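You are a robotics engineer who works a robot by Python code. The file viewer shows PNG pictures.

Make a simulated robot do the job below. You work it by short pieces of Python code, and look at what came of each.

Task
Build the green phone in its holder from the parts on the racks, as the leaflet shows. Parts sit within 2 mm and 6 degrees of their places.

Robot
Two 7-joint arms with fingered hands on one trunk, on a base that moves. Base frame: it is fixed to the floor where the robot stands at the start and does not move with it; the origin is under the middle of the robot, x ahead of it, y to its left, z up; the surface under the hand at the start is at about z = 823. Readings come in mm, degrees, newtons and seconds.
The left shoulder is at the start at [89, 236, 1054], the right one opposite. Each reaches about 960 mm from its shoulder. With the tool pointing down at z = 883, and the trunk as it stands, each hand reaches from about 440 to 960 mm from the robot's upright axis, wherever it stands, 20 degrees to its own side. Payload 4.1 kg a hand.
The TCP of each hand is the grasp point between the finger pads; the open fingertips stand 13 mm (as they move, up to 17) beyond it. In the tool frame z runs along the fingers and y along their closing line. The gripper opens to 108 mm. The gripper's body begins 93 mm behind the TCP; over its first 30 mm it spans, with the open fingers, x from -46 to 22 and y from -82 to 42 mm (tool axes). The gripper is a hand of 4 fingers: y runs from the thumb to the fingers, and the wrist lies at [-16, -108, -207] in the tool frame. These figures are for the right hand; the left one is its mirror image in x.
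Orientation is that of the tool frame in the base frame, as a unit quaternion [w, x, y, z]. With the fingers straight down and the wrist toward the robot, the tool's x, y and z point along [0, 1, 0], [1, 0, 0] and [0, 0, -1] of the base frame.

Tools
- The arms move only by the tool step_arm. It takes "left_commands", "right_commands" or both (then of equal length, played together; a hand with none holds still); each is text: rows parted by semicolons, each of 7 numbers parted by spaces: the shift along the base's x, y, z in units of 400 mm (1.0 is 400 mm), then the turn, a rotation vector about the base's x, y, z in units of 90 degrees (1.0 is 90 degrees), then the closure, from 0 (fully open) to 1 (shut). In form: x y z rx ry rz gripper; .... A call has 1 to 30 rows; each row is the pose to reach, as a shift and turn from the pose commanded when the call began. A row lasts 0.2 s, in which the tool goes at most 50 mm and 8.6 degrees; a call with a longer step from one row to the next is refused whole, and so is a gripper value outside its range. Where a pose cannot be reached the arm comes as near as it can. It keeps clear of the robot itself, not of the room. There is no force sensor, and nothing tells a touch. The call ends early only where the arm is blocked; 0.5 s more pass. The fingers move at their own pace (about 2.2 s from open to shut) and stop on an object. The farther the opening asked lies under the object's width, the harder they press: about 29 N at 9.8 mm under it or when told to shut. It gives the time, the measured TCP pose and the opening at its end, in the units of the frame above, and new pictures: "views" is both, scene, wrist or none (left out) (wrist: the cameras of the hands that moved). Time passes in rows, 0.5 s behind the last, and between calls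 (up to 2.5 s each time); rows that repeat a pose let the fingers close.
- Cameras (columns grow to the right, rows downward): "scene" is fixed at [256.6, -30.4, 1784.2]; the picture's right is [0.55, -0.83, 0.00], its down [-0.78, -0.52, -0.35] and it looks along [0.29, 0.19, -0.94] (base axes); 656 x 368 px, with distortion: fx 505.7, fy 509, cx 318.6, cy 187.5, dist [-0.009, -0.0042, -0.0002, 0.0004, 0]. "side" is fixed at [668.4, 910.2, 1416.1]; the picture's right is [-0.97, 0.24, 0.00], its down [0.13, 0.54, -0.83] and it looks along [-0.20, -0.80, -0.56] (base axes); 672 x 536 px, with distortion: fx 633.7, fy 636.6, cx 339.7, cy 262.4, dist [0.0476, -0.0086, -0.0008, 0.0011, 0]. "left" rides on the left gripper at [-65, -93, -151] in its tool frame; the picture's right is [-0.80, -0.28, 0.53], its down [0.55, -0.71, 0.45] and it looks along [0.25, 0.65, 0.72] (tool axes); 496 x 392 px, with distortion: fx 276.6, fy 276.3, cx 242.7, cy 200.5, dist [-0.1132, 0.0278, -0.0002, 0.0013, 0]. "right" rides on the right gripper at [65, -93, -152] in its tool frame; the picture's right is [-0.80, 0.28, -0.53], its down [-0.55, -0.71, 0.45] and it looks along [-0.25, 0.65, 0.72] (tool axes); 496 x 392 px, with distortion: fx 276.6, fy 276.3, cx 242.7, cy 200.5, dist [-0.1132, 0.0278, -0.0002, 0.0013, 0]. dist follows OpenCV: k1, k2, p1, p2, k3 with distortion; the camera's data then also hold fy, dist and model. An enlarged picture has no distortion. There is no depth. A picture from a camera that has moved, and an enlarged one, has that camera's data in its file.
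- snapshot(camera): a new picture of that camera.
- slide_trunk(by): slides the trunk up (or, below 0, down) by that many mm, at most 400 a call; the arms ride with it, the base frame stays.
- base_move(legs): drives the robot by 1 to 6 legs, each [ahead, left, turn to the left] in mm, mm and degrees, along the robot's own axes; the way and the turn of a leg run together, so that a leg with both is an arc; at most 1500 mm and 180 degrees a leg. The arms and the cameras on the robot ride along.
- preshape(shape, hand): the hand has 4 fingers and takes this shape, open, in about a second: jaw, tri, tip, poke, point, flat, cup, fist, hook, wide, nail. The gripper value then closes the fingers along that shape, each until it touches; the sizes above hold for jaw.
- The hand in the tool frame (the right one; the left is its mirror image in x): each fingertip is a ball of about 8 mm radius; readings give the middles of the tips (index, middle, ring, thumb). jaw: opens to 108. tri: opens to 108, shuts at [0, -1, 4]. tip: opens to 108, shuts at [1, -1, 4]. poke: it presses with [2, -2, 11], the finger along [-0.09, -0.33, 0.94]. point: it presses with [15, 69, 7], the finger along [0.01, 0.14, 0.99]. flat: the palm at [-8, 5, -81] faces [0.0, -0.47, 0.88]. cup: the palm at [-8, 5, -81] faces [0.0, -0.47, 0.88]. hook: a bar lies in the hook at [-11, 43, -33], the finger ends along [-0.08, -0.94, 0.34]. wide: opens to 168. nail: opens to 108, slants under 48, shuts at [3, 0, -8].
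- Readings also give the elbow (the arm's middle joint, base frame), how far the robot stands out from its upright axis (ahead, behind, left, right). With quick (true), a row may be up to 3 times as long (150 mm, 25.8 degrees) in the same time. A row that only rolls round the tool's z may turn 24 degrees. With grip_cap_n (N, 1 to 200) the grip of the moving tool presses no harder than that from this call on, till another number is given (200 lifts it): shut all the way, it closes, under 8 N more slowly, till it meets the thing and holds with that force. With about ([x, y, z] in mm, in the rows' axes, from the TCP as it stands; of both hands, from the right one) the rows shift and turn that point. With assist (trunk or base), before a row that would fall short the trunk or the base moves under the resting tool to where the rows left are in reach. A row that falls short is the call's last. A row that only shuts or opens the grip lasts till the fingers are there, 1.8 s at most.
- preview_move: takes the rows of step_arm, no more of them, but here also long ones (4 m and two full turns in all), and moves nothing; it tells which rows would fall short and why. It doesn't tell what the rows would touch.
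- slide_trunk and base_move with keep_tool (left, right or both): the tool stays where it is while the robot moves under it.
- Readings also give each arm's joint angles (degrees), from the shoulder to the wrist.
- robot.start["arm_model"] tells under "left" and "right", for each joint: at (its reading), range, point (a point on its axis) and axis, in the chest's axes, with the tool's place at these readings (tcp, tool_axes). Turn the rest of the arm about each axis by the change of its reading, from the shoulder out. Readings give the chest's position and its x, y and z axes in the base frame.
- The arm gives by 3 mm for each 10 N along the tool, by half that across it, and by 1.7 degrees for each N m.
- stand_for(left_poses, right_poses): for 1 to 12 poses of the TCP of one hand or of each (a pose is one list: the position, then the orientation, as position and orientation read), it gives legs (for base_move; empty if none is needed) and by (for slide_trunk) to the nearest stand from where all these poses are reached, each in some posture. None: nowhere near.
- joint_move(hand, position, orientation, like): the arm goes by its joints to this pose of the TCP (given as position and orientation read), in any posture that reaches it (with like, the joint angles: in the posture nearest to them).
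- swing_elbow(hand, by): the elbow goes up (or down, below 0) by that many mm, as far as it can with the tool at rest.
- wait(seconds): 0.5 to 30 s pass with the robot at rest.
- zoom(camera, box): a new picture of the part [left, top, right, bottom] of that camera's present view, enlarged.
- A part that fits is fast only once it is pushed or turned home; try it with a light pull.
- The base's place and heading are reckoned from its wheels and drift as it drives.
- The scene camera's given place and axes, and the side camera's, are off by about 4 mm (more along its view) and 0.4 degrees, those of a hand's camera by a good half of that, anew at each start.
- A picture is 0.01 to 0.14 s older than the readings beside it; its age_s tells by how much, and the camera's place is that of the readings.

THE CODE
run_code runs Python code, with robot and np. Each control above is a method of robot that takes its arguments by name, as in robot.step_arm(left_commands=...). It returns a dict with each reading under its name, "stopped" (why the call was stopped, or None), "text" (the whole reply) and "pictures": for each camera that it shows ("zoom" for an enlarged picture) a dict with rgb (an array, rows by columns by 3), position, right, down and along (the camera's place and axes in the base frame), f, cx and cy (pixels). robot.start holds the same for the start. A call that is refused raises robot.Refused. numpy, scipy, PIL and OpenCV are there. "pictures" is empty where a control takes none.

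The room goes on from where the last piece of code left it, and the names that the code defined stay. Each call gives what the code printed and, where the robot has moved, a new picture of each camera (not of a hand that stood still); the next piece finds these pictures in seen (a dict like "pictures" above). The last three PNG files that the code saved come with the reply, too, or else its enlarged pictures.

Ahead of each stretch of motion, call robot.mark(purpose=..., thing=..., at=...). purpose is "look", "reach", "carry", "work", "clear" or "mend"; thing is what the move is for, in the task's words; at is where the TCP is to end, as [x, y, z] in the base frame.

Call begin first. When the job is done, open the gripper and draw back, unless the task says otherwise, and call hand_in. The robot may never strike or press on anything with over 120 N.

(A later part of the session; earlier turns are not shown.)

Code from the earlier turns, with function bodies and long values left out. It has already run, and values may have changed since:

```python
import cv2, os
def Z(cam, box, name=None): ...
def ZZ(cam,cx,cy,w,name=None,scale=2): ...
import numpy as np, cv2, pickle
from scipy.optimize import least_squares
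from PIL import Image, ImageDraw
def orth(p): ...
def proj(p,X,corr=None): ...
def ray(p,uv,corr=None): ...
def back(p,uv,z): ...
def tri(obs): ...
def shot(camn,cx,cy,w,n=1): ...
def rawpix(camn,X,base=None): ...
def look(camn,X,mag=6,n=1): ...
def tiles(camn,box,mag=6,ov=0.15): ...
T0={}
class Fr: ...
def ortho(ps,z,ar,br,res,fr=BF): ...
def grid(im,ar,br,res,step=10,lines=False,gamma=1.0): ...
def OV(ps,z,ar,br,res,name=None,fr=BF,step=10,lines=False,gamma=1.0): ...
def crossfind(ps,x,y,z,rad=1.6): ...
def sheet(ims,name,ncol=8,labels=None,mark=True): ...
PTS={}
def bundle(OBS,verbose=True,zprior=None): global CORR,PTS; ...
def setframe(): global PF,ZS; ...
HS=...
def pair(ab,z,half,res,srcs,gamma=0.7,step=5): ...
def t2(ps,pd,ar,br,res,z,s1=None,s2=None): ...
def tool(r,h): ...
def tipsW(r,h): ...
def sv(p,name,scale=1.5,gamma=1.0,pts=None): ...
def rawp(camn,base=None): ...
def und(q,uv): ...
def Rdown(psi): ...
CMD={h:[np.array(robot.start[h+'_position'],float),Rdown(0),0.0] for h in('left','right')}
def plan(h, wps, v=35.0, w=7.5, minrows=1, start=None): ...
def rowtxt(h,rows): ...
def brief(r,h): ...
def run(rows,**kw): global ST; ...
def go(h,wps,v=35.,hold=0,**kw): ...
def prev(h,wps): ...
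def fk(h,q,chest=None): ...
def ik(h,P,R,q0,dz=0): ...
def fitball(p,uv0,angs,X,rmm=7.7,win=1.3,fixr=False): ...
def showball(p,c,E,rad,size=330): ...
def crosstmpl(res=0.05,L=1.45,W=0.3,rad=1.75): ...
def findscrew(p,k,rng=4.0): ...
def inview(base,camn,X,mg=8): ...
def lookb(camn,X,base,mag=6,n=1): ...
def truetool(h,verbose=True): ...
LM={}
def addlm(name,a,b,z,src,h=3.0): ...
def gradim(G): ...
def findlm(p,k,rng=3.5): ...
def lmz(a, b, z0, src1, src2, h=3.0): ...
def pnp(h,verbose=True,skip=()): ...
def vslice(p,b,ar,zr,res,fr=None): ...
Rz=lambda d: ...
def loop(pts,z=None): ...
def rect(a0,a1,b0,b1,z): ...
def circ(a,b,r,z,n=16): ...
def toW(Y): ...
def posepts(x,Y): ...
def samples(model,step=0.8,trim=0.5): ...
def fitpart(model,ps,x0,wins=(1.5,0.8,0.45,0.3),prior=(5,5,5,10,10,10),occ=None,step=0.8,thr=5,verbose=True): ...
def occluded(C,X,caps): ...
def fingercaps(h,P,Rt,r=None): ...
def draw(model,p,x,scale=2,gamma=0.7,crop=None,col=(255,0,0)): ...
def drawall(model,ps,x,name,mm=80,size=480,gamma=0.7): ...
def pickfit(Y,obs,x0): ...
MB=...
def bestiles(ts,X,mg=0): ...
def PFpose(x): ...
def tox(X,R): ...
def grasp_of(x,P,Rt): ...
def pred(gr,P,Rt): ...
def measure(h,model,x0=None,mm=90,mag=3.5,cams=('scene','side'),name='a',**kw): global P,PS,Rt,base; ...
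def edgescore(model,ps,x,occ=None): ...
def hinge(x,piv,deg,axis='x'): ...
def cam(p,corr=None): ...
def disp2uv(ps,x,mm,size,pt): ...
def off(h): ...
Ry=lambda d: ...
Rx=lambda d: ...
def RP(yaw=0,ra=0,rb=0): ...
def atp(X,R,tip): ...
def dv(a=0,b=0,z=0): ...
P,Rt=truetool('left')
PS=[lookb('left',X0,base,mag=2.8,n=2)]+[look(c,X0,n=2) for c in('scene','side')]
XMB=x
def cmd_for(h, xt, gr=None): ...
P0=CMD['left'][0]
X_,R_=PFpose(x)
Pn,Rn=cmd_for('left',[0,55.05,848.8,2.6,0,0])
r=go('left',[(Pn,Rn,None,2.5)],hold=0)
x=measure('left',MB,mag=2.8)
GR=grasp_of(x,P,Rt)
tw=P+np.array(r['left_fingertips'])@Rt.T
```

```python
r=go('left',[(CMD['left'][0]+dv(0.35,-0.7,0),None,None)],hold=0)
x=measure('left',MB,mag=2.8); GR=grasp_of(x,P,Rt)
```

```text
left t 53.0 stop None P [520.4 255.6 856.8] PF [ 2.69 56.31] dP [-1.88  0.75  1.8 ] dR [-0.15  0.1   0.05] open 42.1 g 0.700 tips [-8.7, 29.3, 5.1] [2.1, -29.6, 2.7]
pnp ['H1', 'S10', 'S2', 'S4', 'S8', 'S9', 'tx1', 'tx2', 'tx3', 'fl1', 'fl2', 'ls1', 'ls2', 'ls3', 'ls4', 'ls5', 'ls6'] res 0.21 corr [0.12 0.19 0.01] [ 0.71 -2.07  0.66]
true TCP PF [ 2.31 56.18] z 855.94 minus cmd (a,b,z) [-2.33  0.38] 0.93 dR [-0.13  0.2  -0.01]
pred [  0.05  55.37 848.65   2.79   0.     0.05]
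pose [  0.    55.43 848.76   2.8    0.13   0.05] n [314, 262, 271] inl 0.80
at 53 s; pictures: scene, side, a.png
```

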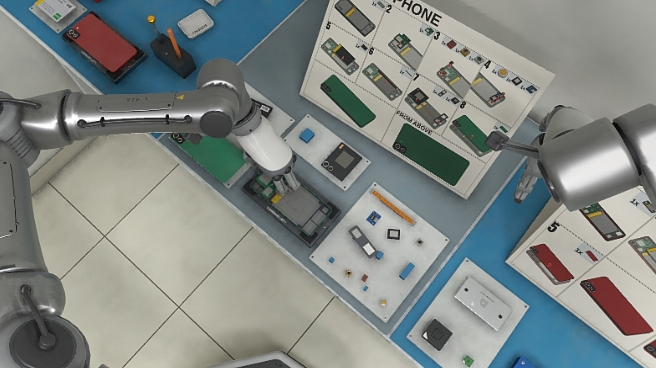

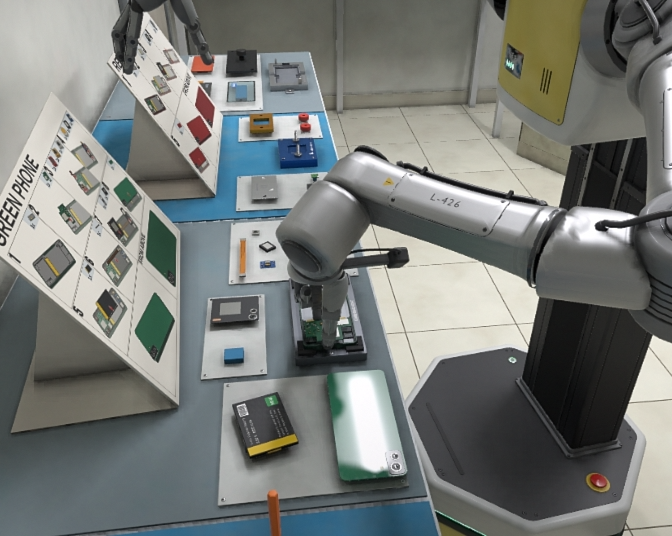

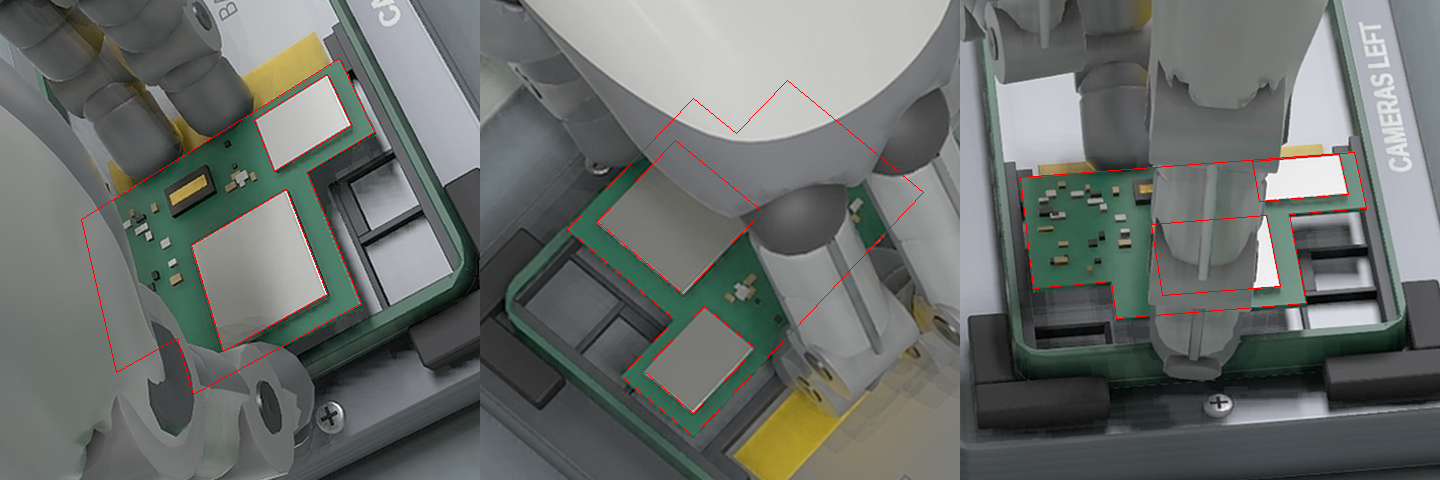

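```python
r=go('left',[(CMD['left'][0]+dv(0,-0.4,0),None,None)],hold=2)
robot.mark(purpose='clear',thing='main board',at=[float(v) for v in CMD['left'][0]])
r=go('left',[(None,None,0.48)],hold=0)
x=measure('left',MB,x0=[0,55,838.5,0,0,0],mag=2.8)
```

```text
left t 53.7 stop None P [520.1 253.6 856.3] PF [ 2.64 54.28] dP [-2.12 -0.86  1.3 ] dR [-0.15  0.1   0.05] open 42.1 g 0.700 tips [-8.7, 29.3, 5.1] [2.1, -29.6, 2.7]
left t 55.1 stop None P [520.2 253.7 856.3] PF [ 2.73 54.4 ] dP [-2.02 -0.76  1.3 ] dR [-0.15  0.1   0.05] open 55.7 g 0.480 tips [-9.2, 36.2, 4.2] [3.0, -35.0, 2.8]
pnp ['H1', 'S10', 'S2', 'S4', 'S8', 'S9', 'tx1', 'tx2', 'tx3', 'fl1', 'fl2', 'ls1', 'ls2', 'ls3', 'ls4', 'ls5', 'ls6'] res 0.25 corr [0.1  0.07 0.02] [ 0.62 -2.03  0.1 ]
true TCP PF [ 1.57 55.55] z 855.97 minus cmd (a,b,z) [-3.07  0.15] 0.96 dR [-0.12  0.2  -0.  ]
pred [  0.   55.  838.5   0.    0.    0. ]
pose [ -0.03  54.68 838.32  -0.02   0.04  -0.3 ] n [307, 285, 242] inl 0.78
at 55 s; pictures: scene, left, side, a.png
```

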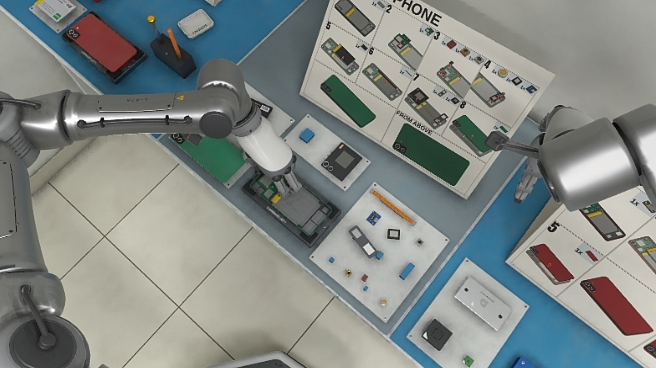

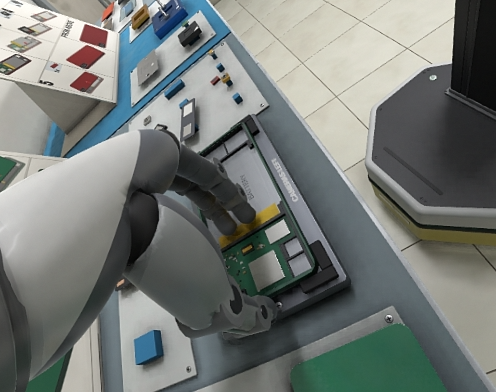

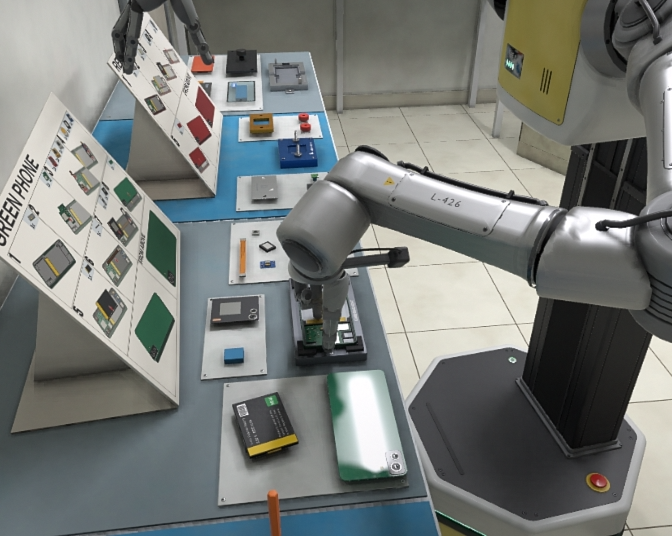

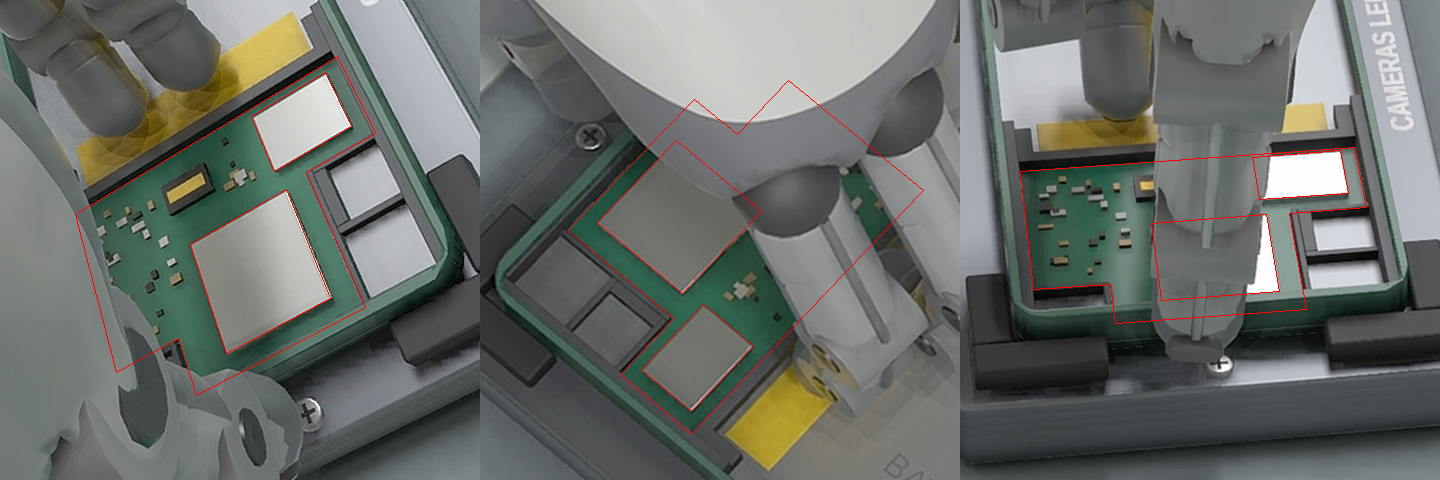

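```python
robot.mark(purpose='work',thing='main board',at=[float(v) for v in PF.w(2,58,853)])
o=dv(-2.3,0,1.0); Rn=RP(-90,-4)
r=go('left',[(PF.w(2,56,863)-o,None,None,4),(PF.w(2,57,864)-o,Rn,0.65),(None,None,0.85),(None,None,0.87),(PF.w(2,57,857)-o,None,None,4),(PF.w(2,57,850.8)-o,None,None,2)],hold=1)
x=measure('left',MB,x0=x,mag=2.8)
tw=P+np.array(r['left_fingertips'])@Rt.T; print(PF.l(tw),tw[:,2])
```

```text
left t 59.1 stop None P [521.1 256.4 855.9] PF [ 3.28 57.19] dP [-0.99  0.32  6.1 ] dR [ 0.44 -0.04  0.28] open 14.2 g 0.870 tips [-9.4, 14.5, 3.4] [0.1, -14.0, 2.5]
pnp ['H1', 'S10', 'S2', 'S4', 'S9', 'ts1', 'ts5', 'tx1', 'tx2', 'tx3', 'fl1', 'fl2', 'ls1', 'ls2', 'ls3', 'ls4', 'ls5', 'ls6'] res 0.22 corr [ 0.15  0.   -0.02] [ 0.7  -1.59  0.9 ]
true TCP PF [ 2.45 58.1 ] z 855.08 minus cmd (a,b,z) [-1.85  1.1 ] 5.28 dR [ 0.38 -0.01  0.21]
pred [ -0.03  54.68 838.32  -0.02   0.04  -0.3 ]
pose [  0.11  54.8  838.51  -0.31  -0.04   0.27] n [235, 250, 262] inl 0.58
[[-6.9  43.38]
 [11.   42.38]
 [29.44 69.98]
 [ 2.49 71.92]] [852.61 851.46 914.44 851.7 ]
at 59 s; pictures: scene, left, side, a.png
```

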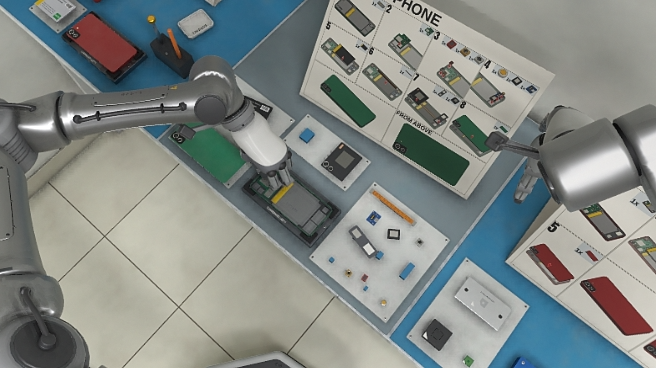

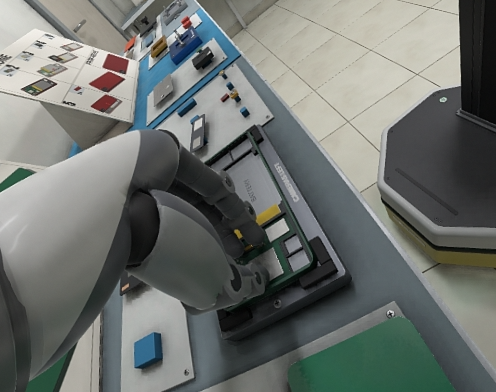

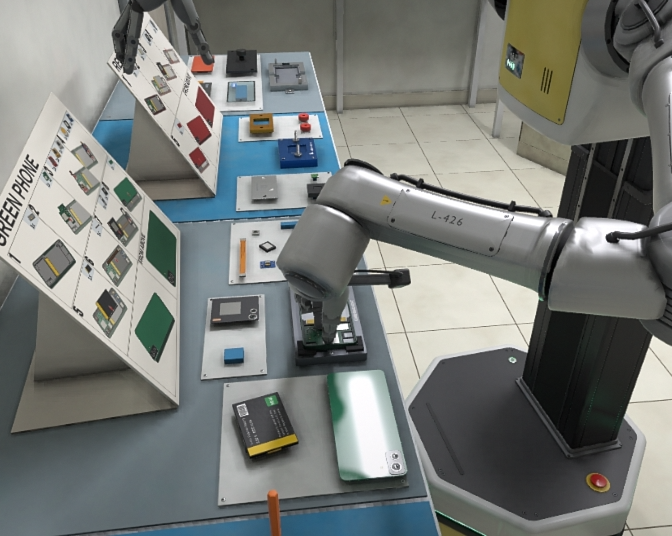

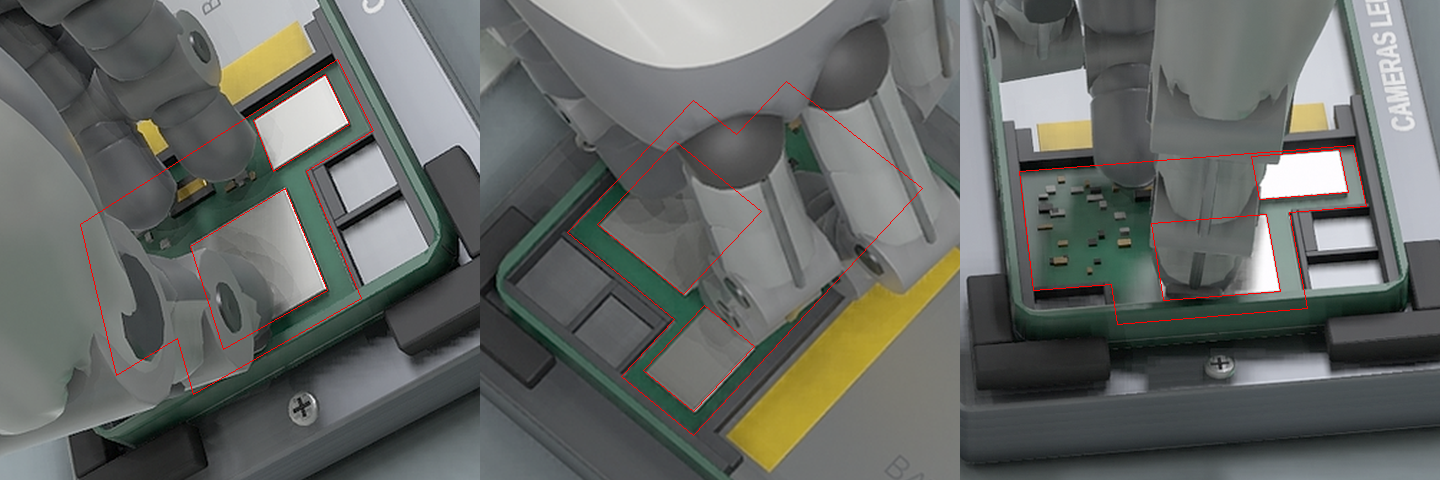

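```python
r=go('left',[(PF.w(2,57,858)-o,None,None,4),(PF.w(1,54,858)-o,None,0.96),(None,None,None),(PF.w(1,54,850.8)-o,None,None,2.5)],hold=1)
x=measure('left',MB,x0=x,mag=2.8)
tw=P+np.array(r['left_fingertips'])@Rt.T; print(PF.l(tw),tw[:,2])
```

```text
left t 61.0 stop None P [521.4 252.8 854.9] PF [ 4.03 53.65] dP [ 0.68 -0.44  5.1 ] dR [ 0.32 -0.04  0.16] open 5.8 g 0.960 tips [-9.3, 9.6, 4.4] [-1.2, -9.1, 2.5]
pnp ['H1', 'S10', 'S2', 'S4', 'S9', 'ts1', 'ts5', 'tx1', 'tx2', 'tx3', 'ls1', 'ls2', 'ls3', 'ls4', 'ls5', 'ls6'] res 0.21 corr [ 0.13  0.09 -0.08] [ 1.55 -0.78 -0.12]
true TCP PF [ 1.91 54.76] z 854.32 minus cmd (a,b,z) [-1.39  0.76] 4.52 dR [ 0.28 -0.03  0.21]
pred [  0.11  54.8  838.51  -0.31  -0.04   0.27]
pose [  0.48  55.36 838.48   0.07  -0.28   0.18] n [279, 239, 274] inl 0.74
[[-7.35 44.86]
 [11.15 44.18]
 [28.87 66.73]
 [ 0.68 63.68]] [850.55 851.4  913.67 851.23]
at 61 s; pictures: scene, left, side, a.png
```

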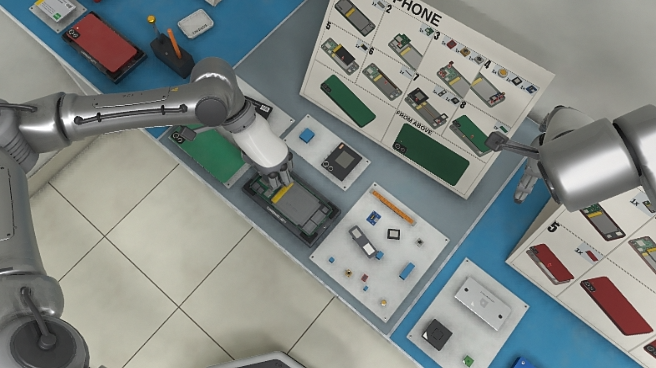

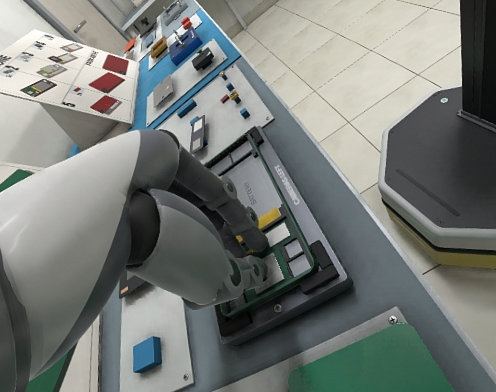

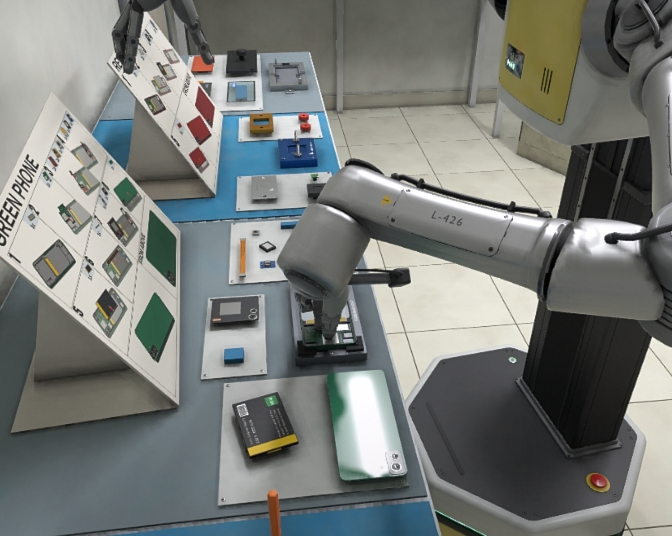

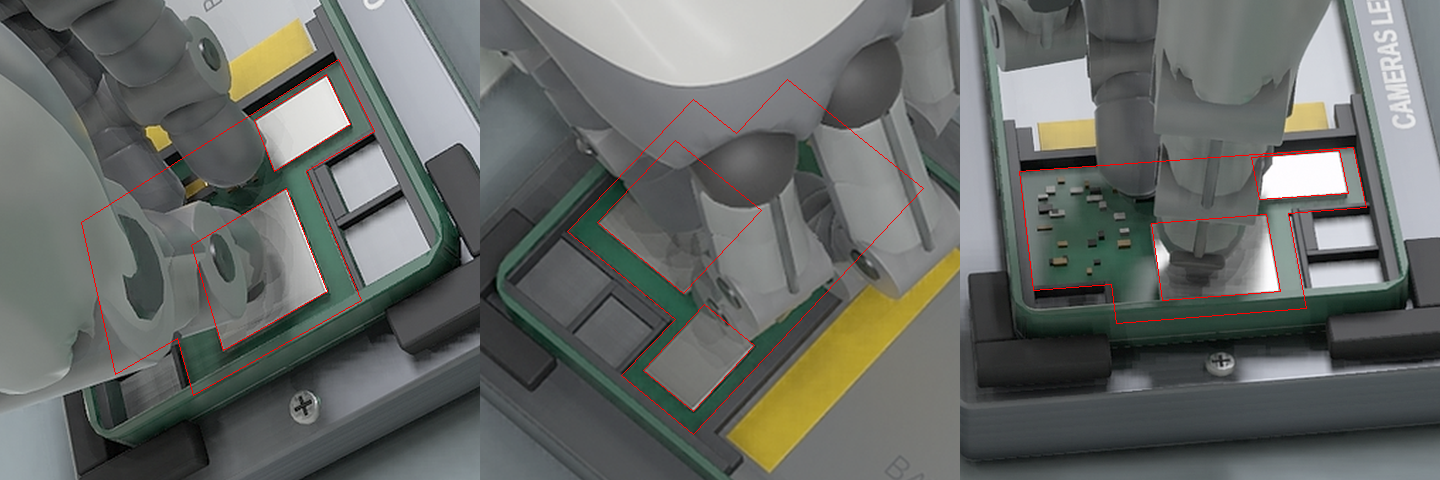

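```python
robot.mark(purpose='reach',thing='gold camera',at=[float(v) for v in PF.w(-40,-182,837)])
prev('left',[(PF.w(0,20,900),RP(-90),None),(PF.w(-38,-182,880),None,None),(PF.w(-38,-182,835),None,None),(PF.w(-22,-210,826),RP(-82),None),(PF.w(100,-248,826),RP(-94),None)])
r=go('left',[(PF.w(1,54,866)-o,None,None,8),(PF.w(-5,25,895)-o,RP(-90),0.7,22)])
r=robot.preshape(shape='nail',hand='left'); ST=r; CMD['left'][2]=0.0
base=pnp('left',skip=('fl1','fl2'));P,Rt=truetool('left')
FRM=rect(-27.9,27.9,17.35,28.2,0.1)+[(np.array(a,float),np.array(b,float)) for a,b in[((-32,50.75,2.2),(-17.75,50.75,2.2)),((-17.75,50.75,2.2),(-17.75,77.5,2.2)),((-18.8,64.6,2.2),(-18.8,77.5,2.2)),((-21.2,52,2.2),(-21.2,63,2.2)),((-32,51.9,2.2),(-21.2,51.9,2.2)),((-32,63.15,2.2),(-21.2,63.15,2.2)),((-32,64.5,2.2),(-19,64.5,2.2)),((18,67.1,2.2),(32,67.1,2.2)),((18,67.1,2.2),(18,77.5,2.2)),((19.3,68.3,2.2),(32,68.3,2.2)),((19.3,68.3,2.2),(19.3,77.5,2.2))]]
ps=[look('scene',PF.w(0,55,840),n=3),lookb('left',PF.w(-15,60,840),base,mag=4,n=2)]
OV([ps[0]],840.7,[-42,42],[10,90],0.1,'a',fr=PF,step=5,gamma=0.6)
OV([ps[1]],840.7,[-42,42],[10,90],0.1,'b',fr=PF,step=5,gamma=0.6)
OV(HS['scene'],840.7,[-42,42],[10,90],0.1,'c',fr=PF,step=5,gamma=0.6)
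for k in('fl1','fl2'):
    p=lookb('left',PTS[k],base,mag=6); uv,sc=findlm(p,k); print(k,sc,PF.l(back(p,uv,LM[k]['z']))-LM[k]['ab'])
```

```text
every row is in reach
left fingertips at the last pose, as now bent (base frame): [[567.0, -67.0, 823.0], [585.0, -71.0, 823.0], [606.0, -56.0, 887.0], [578.0, -50.0, 824.0]]
left t 62.4 stop None P [509.6 225.2 895.8] PF [-4.18 24.78] dP [-1.49 -0.03  1.8 ] dR [ 0.   -0.    0.16] open 31.1 g 0.700 tips [-9.0, 23.6, 3.6] [1.1, -24.9, 2.9]
pnp ['H1', 'S10', 'S9', 'ts1', 'ts5', 'tx1', 'tx2', 'tx3', 'ls1', 'ls2', 'ls3', 'ls6'] res 0.07 corr [0.12 0.1  0.02] [ 1.76 -3.02  0.13]
true TCP PF [-6.04 25.04] z 894.47 minus cmd (a,b,z) [-3.34  0.04] 0.47 dR [-0.14  0.04  0.2 ]
fl1 0.9457441 [0.26 0.38]
fl2 0.9769617 [0.24 0.4 ]
at 63 s; pictures: scene, left, side, a.png, b.png, c.png
```

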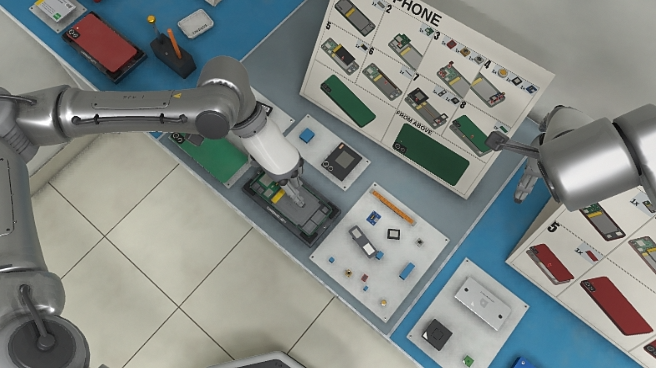

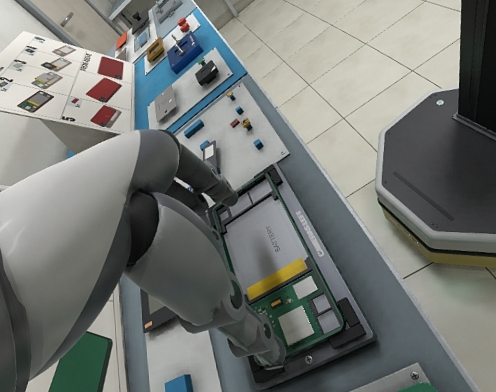

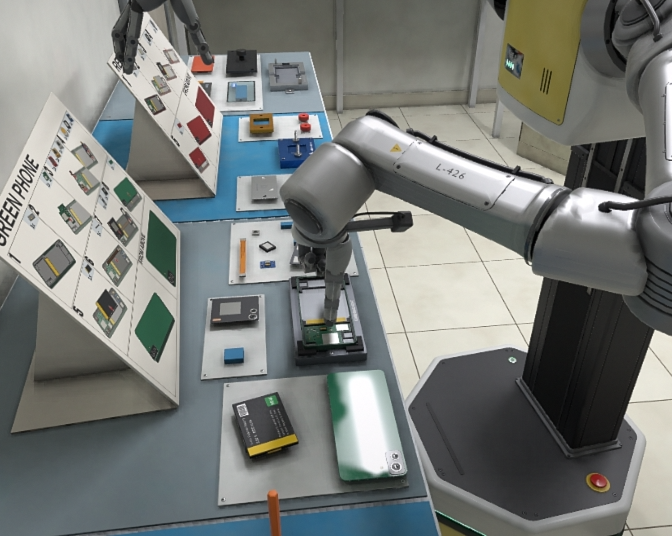

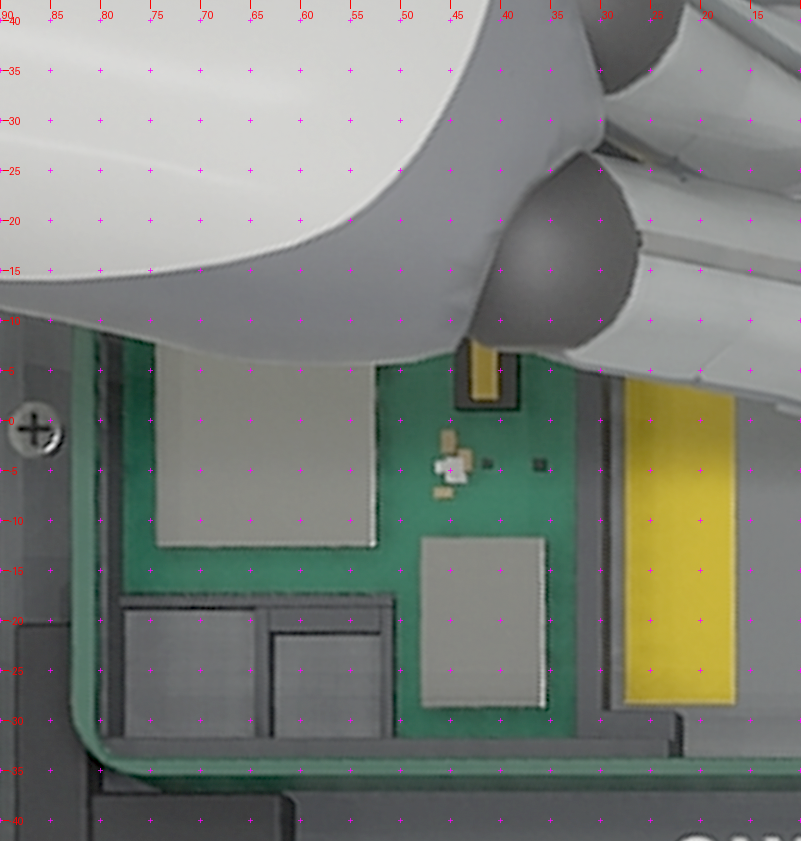

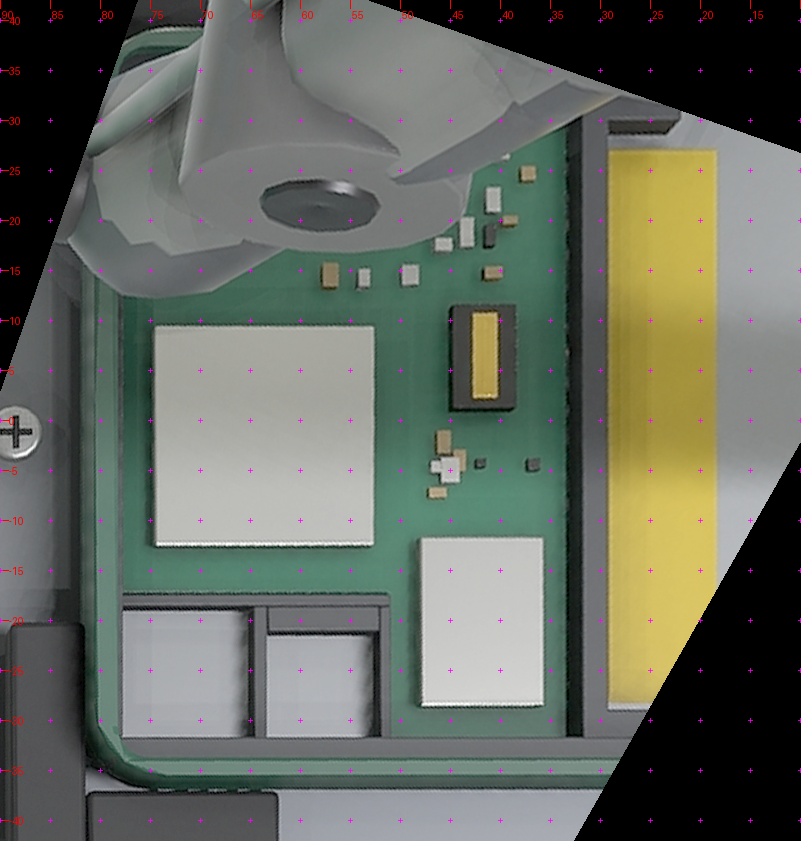

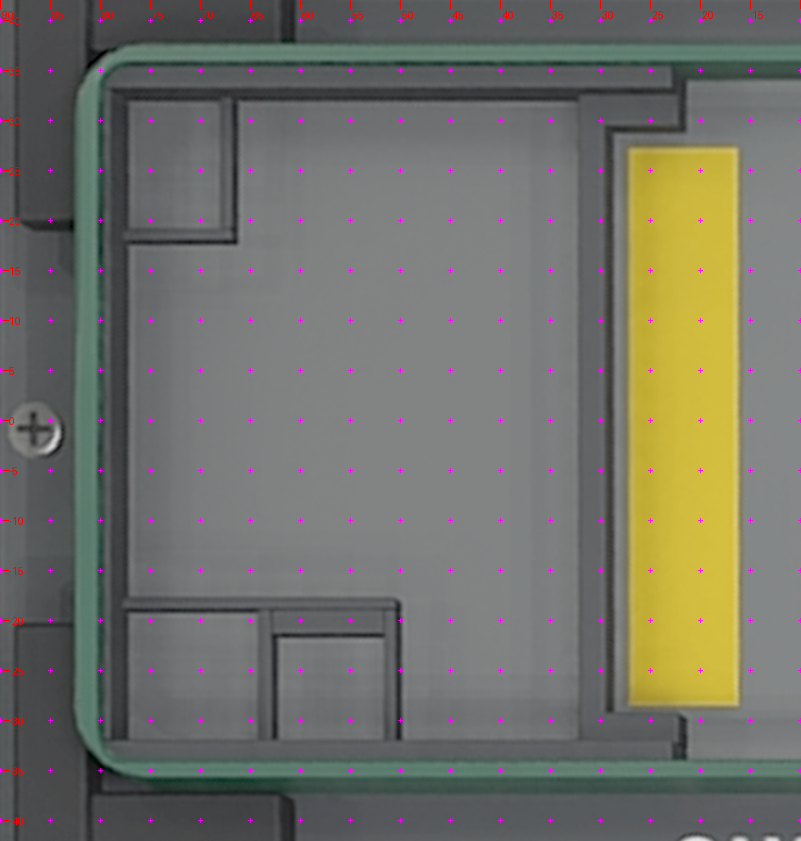

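```python
FL={k:LM.pop(k) for k in('fl1','fl2')}; FLP={k:PTS.pop(k) for k in('fl1','fl2')}
FO=np.array([0.26,0.39])
def box(a0,a1,b0,b1,z0,z1):
    segs=[(A,B,None) for A,B in rect(a0,a1,b0,b1,z1)]
    c=[(a0,b0),(a1,b0),(a1,b1),(a0,b1)]; ns=[(0,-1,0),(1,0,0),(0,1,0),(-1,0,0)]
    for i in range(4):
        p,q=c[i],c[(i+1)%4]; n=np.array(ns[i],float)
        segs.append((np.array([*p,z0],float),np.array([*q,z0],float),[n]))
        segs.append((np.array([*p,z0],float),np.array([*p,z1],float),[n,np.array(ns[i-1],float)]))
    return segs
def vis(model,p,x):
    X,R=PFpose(x); d=R.T@(cam(p)[1]-X); d/=np.linalg.norm(d)
    return [(s[0],s[1]) for s in model if len(s)==2 or s[2] is None or any(n@d>0.08 for n in s[2])]
def fitpart(model,ps,x0,wins=(1.5,0.8,0.45,0.3),prior=(5,5,5,10,10,10),occ=None,step=0.8,thr=5,verbose=True):
    x=np.array(x0,float); x0=x.copy(); ims=[cv2.GaussianBlur(p['rgb'].astype(np.float32)**0.7*5.3,(0,0),0.7) for p in ps]
    for win in wins:
        data=[]
        for p,im in zip(ps,ims):
            S,D=samples(vis(model,p,x),step)
            X=posepts(x,S); uv=proj(p,X); t=proj(p,posepts(x,S+0.1*D))-uv; n=np.stack([-t[:,1],t[:,0]],1); n/=np.linalg.norm(n,axis=1)[:,None]
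            R,C=cam(p); s=p['f']/((X.mean(0)-C)@R[2]); ts=np.arange(-win*s-1,win*s+1.01,0.25)
            pts=(uv[:,None,:]+ts[None,:,None]*n[:,None,:]).astype(np.float32); tt=np.stack([n[:,1],-n[:,0]],1)[:,None,:].astype(np.float32)
            pr=sum(cv2.remap(im,pts[...,0]+k*tt[...,0],pts[...,1]+k*tt[...,1],cv2.INTER_LINEAR) for k in(-1,0,1))/3
            gr=np.linalg.norm(pr[:,8:]-pr[:,:-8],axis=2); tm=ts[4:-4]; j=(gr*np.exp(-0.5*(tm/(win*s*1.2))**2)).argmax(1)
            H,W=im.shape[:2]; ok=(gr[np.arange(len(j)),j]>thr)&(j>0)&(j<len(tm)-1)&(uv[:,0]>6)&(uv[:,0]<W-6)&(uv[:,1]>6)&(uv[:,1]<H-6)
            if occ is not None: ok&=~occluded(C,X,occ)
            data.append((p,ok,uv+tm[j][:,None]*n,n,s,S))
        def f(x):
            return np.concatenate([(((proj(p,posepts(x,S[ok]))-e[ok])*n[ok]).sum(1)/s/0.08) for p,ok,e,n,s,S in data]+[(x-x0)/np.array(prior)*3])
        so=least_squares(f,x,loss='cauchy',f_scale=max(1,win*2.5)); x=so.x
    inl=np.abs(so.fun[:-6])<1.5
    if verbose: print('pose',x,'n',[int(d[1].sum()) for d in data],'inl %.2f'%inl.mean())
    return x
def draw(model,p,x,scale=2,gamma=0.7,crop=None,col=(255,0,0)):
    c=(proj(p,posepts(x,np.zeros(3)))+.5)*scale; o=np.array([int(c[0]-crop[0]/2),int(c[1]-crop[1]/2)])
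    Mx=np.array([[scale,0,0.5*scale-0.5-o[0]],[0,scale,0.5*scale-0.5-o[1]]])
    a=cv2.warpAffine(p['rgb'],Mx,crop,flags=cv2.INTER_CUBIC); im=Image.fromarray((255*(a/255.)**gamma).astype(np.uint8)); d=ImageDraw.Draw(im)
    for A,B in vis(model,p,x):
        u=(proj(p,posepts(x,np.array([A,B])))+.5)*scale-.5-o; d.line(list(u.ravel()),fill=col)
    return np.array(im)
def edgescore(model,ps,x,occ=None,step=1.5):
    tot=0
    for p in ps:
        S,D=samples(vis(model,p,x),step)
        if 'gr' not in p: p['gr']=cv2.GaussianBlur(np.minimum(gradim(p['rgb'].astype(np.float32)),80),(0,0),1.5)
        X=posepts(x,S); uv=proj(p,X).astype(np.float32); v=cv2.remap(p['gr'],uv[None,:,0],uv[None,:,1],cv2.INTER_LINEAR)[0]
        if occ is not None: v=v*~occluded(cam(p)[1],X,occ)
        tot+=v.mean()
    return tot
def t0views(ab,z): 
    out=[]
    for c in('scene','side'):
        ps=T0[c]; X=PF.w(ab[0],ab[1],z)
        out.append(min(ps,key=lambda p:np.abs((proj(p,X)-np.array(p['rgb'].shape[1::-1])/2)/np.array(p['rgb'].shape[1::-1])).max()))
    return out
GOLD=box(-5.25,5.25,-5.25,5.25,0,4.2)+circ(0,0,3.6,5.0)
SILV=box(-6.5,6.5,-6.5,6.5,0,4.2)+circ(0,0,4.5,5.1)
RED=box(-6.25,6.25,-4.6,4.6,0,3.6)+rect(-4.3,4.3,-2.75,2.75,3.65)
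rows=[]
XP={}
for nm,m,x0 in(('gold',GOLD,[-40.05,-182.1,833.65,0,0,0]),('silv',SILV,[98.6,-248.7,824.8,0,0,-3.5]),('red',RED,[-25.3,-209.9,824.8,0,0,8])):
    ps=t0views(x0[:2],x0[2]); XP[nm]=fitpart(m,ps,x0,wins=(0.6,0.4,0.3),prior=(2,2,0.1,0.1,0.1,5),step=0.4); drawall(m,ps,XP[nm],'t',22,420); rows.append(np.array(Image.open('t.png')))
os.remove('t.png'); Image.fromarray(np.vstack(rows)).save('a.png')
```

```text
pose [ -39.97 -182.05  833.78    0.01    0.01    0.09] n [176, 170] inl 0.76
pose [  98.57 -248.81  824.5     0.     -0.01   -4.9 ] n [177, 184] inl 0.86
pose [ -25.12 -209.76  824.98    1.04    0.01    8.05] n [185, 209] inl 0.86
at 63 s; pictures: a.png
```

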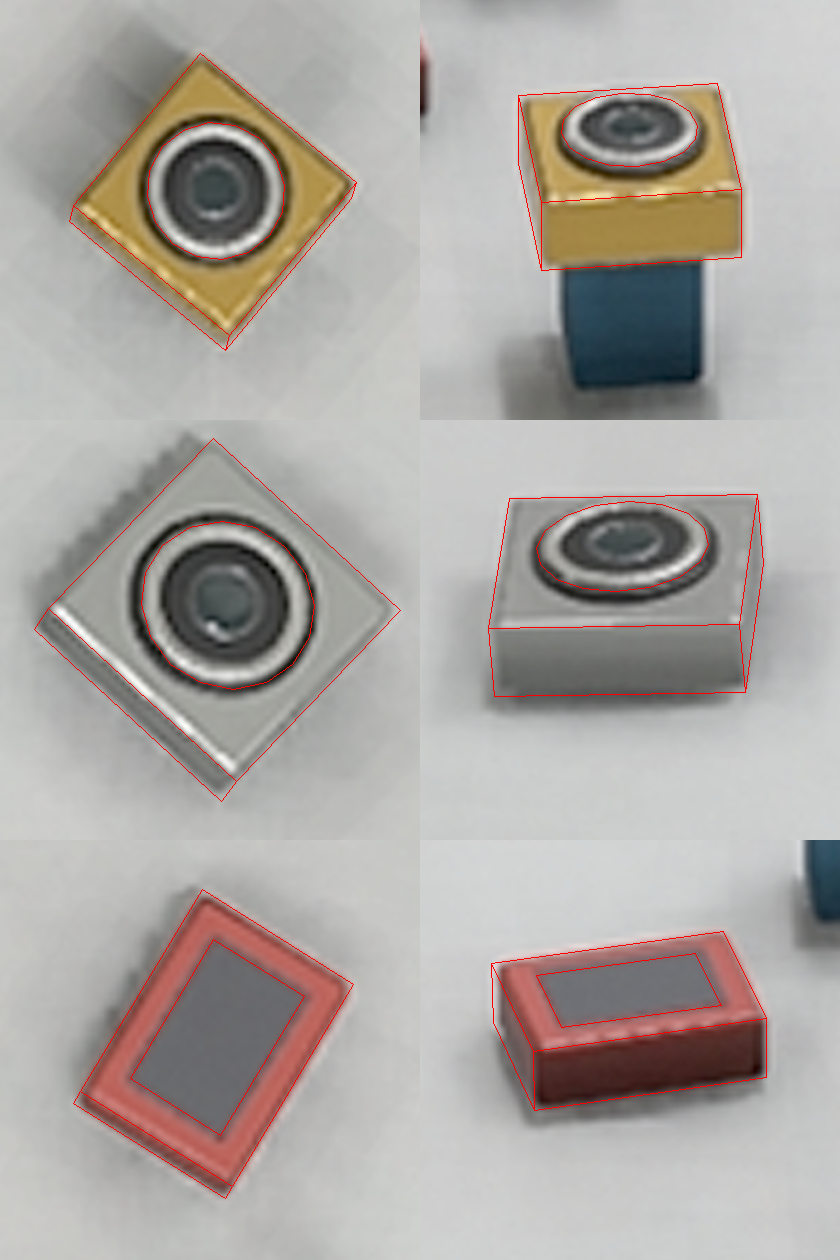

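```python
del PTS['H1']; PTS['H1']=PF.w(0,88.02,837.42)
for k,(a,b,z) in {'po1':(-36.3,-135.5,833.6),'po2':(53.9,-269.9,833.6),'po3':(53.9,-258,833.6),'po4':(33.9,-210.2,833.6)}.items(): addlm(k,a,b,z,T0['scene'],2.2)
o=dv(-2.5,0,1.0); Rn=RP(-90,-2)
r=go('left',[(PF.w(-30,-140,885)-o,Rn,0.75,36),(PF.w(-36.5,-178,862)-o,None,0.9,24),(PF.w(-37,-181,844)-o,None,0.9,9)],hold=1,grip_cap_n=5)
def fit_in(h,model,x0,mm=34,mag=6,cams=('scene','side'),name='a',wins=(0.8,0.5,0.3),prior=(3,3,3,8,8,8),search=None,step=0.4,**kw):
    global P,Rt,PS,base,TW
    base=pnp(h,**kw);P,Rt=truetool(h)
    if x0 is None: x0=pred(GR,P,Rt)
    x0=np.array(x0,float); X=PFpose(x0)[0]; PS=[lookb(h,X,base,mag=mag,n=2)]+[look(c,X,n=3) for c in cams]
    occ=fingercaps(h,P,Rt); print('pred',x0)
    if search: x0=searchpose(model,PS,x0,occ,search); print('search',x0)
    x=fitpart(model,PS,x0,occ=occ,wins=wins,prior=prior,step=step); drawall(model,PS,x,name,mm)
    TW=P+np.array(ST[h+'_fingertips'])@Rt.T; X_,R_=PFpose(x); print('TCP in part',(P-X_)@R_,'idx',(TW[0]-X_)@R_,'th',(TW[3]-X_)@R_)
    return x
def searchpose(model,ps,x0,occ,sig,n=500):
    rs=np.random.RandomState(0); best=(edgescore(model,ps,x0,occ,0.8),x0); sig=np.array(sig,float)
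    for rnd,k in enumerate((1,0.5,0.25)):
        c=best[1]
        for i in range(n if rnd==0 else n//3):
            x=c+rs.uniform(-1,1,6)*sig*k; s=edgescore(model,ps,x,occ,0.8)
            if s>best[0]: best=(s,x)
    return best[1]
x=fit_in('left',GOLD,XP['gold'],mm=45)
```

```text
left t 66.0 stop None P [453.   23.6 844.2] PF [ -34.8  -182.36] dP [-0.47 -1.31  1.2 ] dR [0.17 0.09 0.16] open 10.9 g 0.900 tips [-1.6, 12.5, -6.6] [-0.8, -14.1, -9.6]
pnp ['S10', 'S9', 'ls1', 'ls4', 'ls5'] res 0.07 corr [0.19 0.19 0.02] [-0.1  -1.06  0.83]
true TCP PF [ -36.38 -181.96] z 842.96 minus cmd (a,b,z) [-1.88 -0.96] -0.04 dR [0.13 0.1  0.23]
pred [ -39.97 -182.05  833.78    0.01    0.01    0.09]
pose [ -39.96 -181.64  834.07    4.2    -0.39    1.99] n [115, 87, 0] inl 0.95
TCP in part [3.62 0.21 8.88] idx [  1.71 -11.47  16.78] th [ 3.35 15.26 16.93]
at 66 s; pictures: scene, left, side, a.png
```

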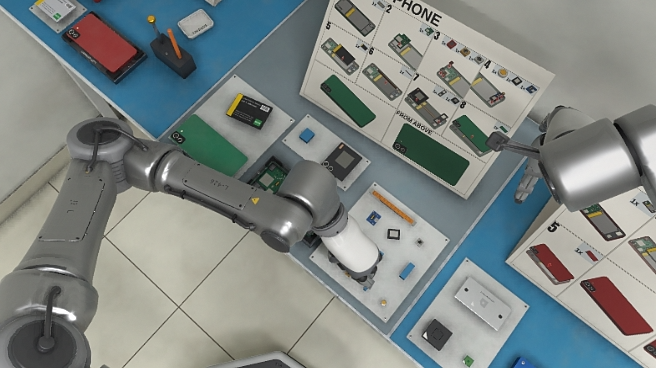

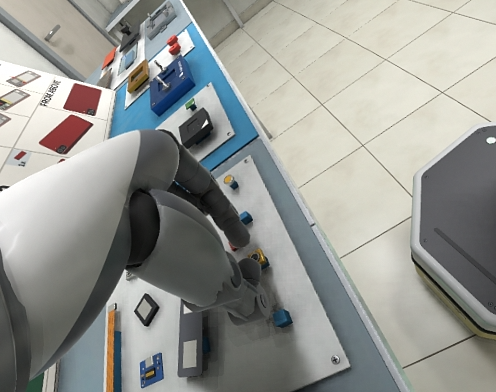

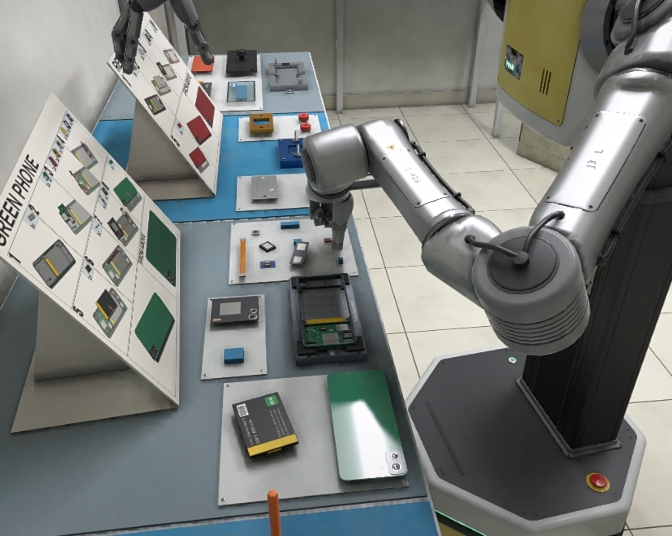

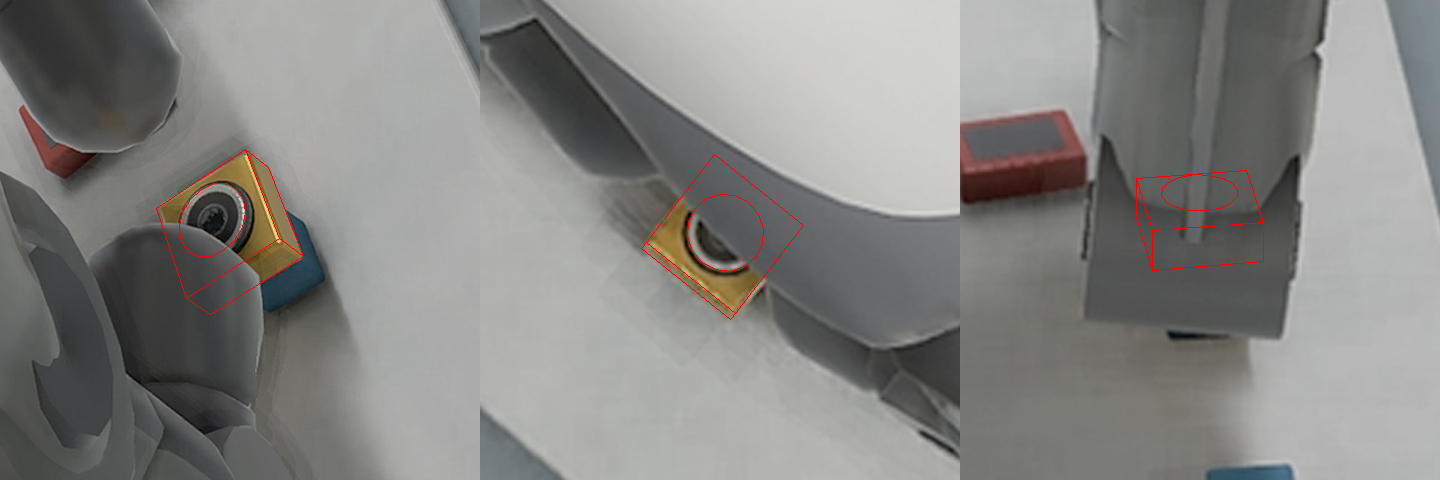

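```python
for k,(a,b,z) in {'sp1':(88.44,-203.37,829.65),'sp2':(78.49,-210.0,829.65),'sp3':(79.24,-190.08,829.65),'sp4':(69.55,-196.9,829.65),'pc1':(-64.6,-291.6,824.8),'pc2':(-64.6,-102.3,824.8),'po5':(-36.3,-227.1,833.6),'po6':(-43.7,-227.1,833.6)}.items(): addlm(k,a,b,z,T0['scene'],2.5 if k[0]=='s' else 2.0)
r=go('left',[(CMD['left'][0]+dv(-1.1,0.8,-7.2),None,None,2.5)],hold=1)
x=fit_in('left',GOLD,XP['gold'],mm=45,prior=(3,3,0.5,0.5,0.5,2))
```

```text
left t 66.9 stop None P [451.2  24.3 837.2] PF [ -36.68 -181.89] dP [-1.28 -1.54  1.4 ] dR [0.17 0.09 0.16] open 11.7 g 0.900 tips [-2.9, 13.0, -6.7] [-0.8, -14.1, -9.6]
pnp ['S10', 'S9', 'ls1', 'ls4', 'ls5', 'sp2', 'sp3', 'sp4', 'pc1'] res 0.14 corr [0.15 0.09 0.02] [-0.28 -2.33 -0.09]
true TCP PF [ -36.95 -180.82] z 837.23 minus cmd (a,b,z) [-1.35 -0.62] 1.43 dR [0.15 0.17 0.21]
pred [ -39.97 -182.05  833.78    0.01    0.01    0.09]
pose [ -39.94 -182.17  833.56    0.02    4.54   -0.21] n [123, 78, 0] inl 0.84
TCP in part [2.68 1.37 3.89] idx [ -0.66 -11.42  10.78] th [ 1.09 15.77 12.92]
at 67 s; pictures: scene, left, side, a.png
```

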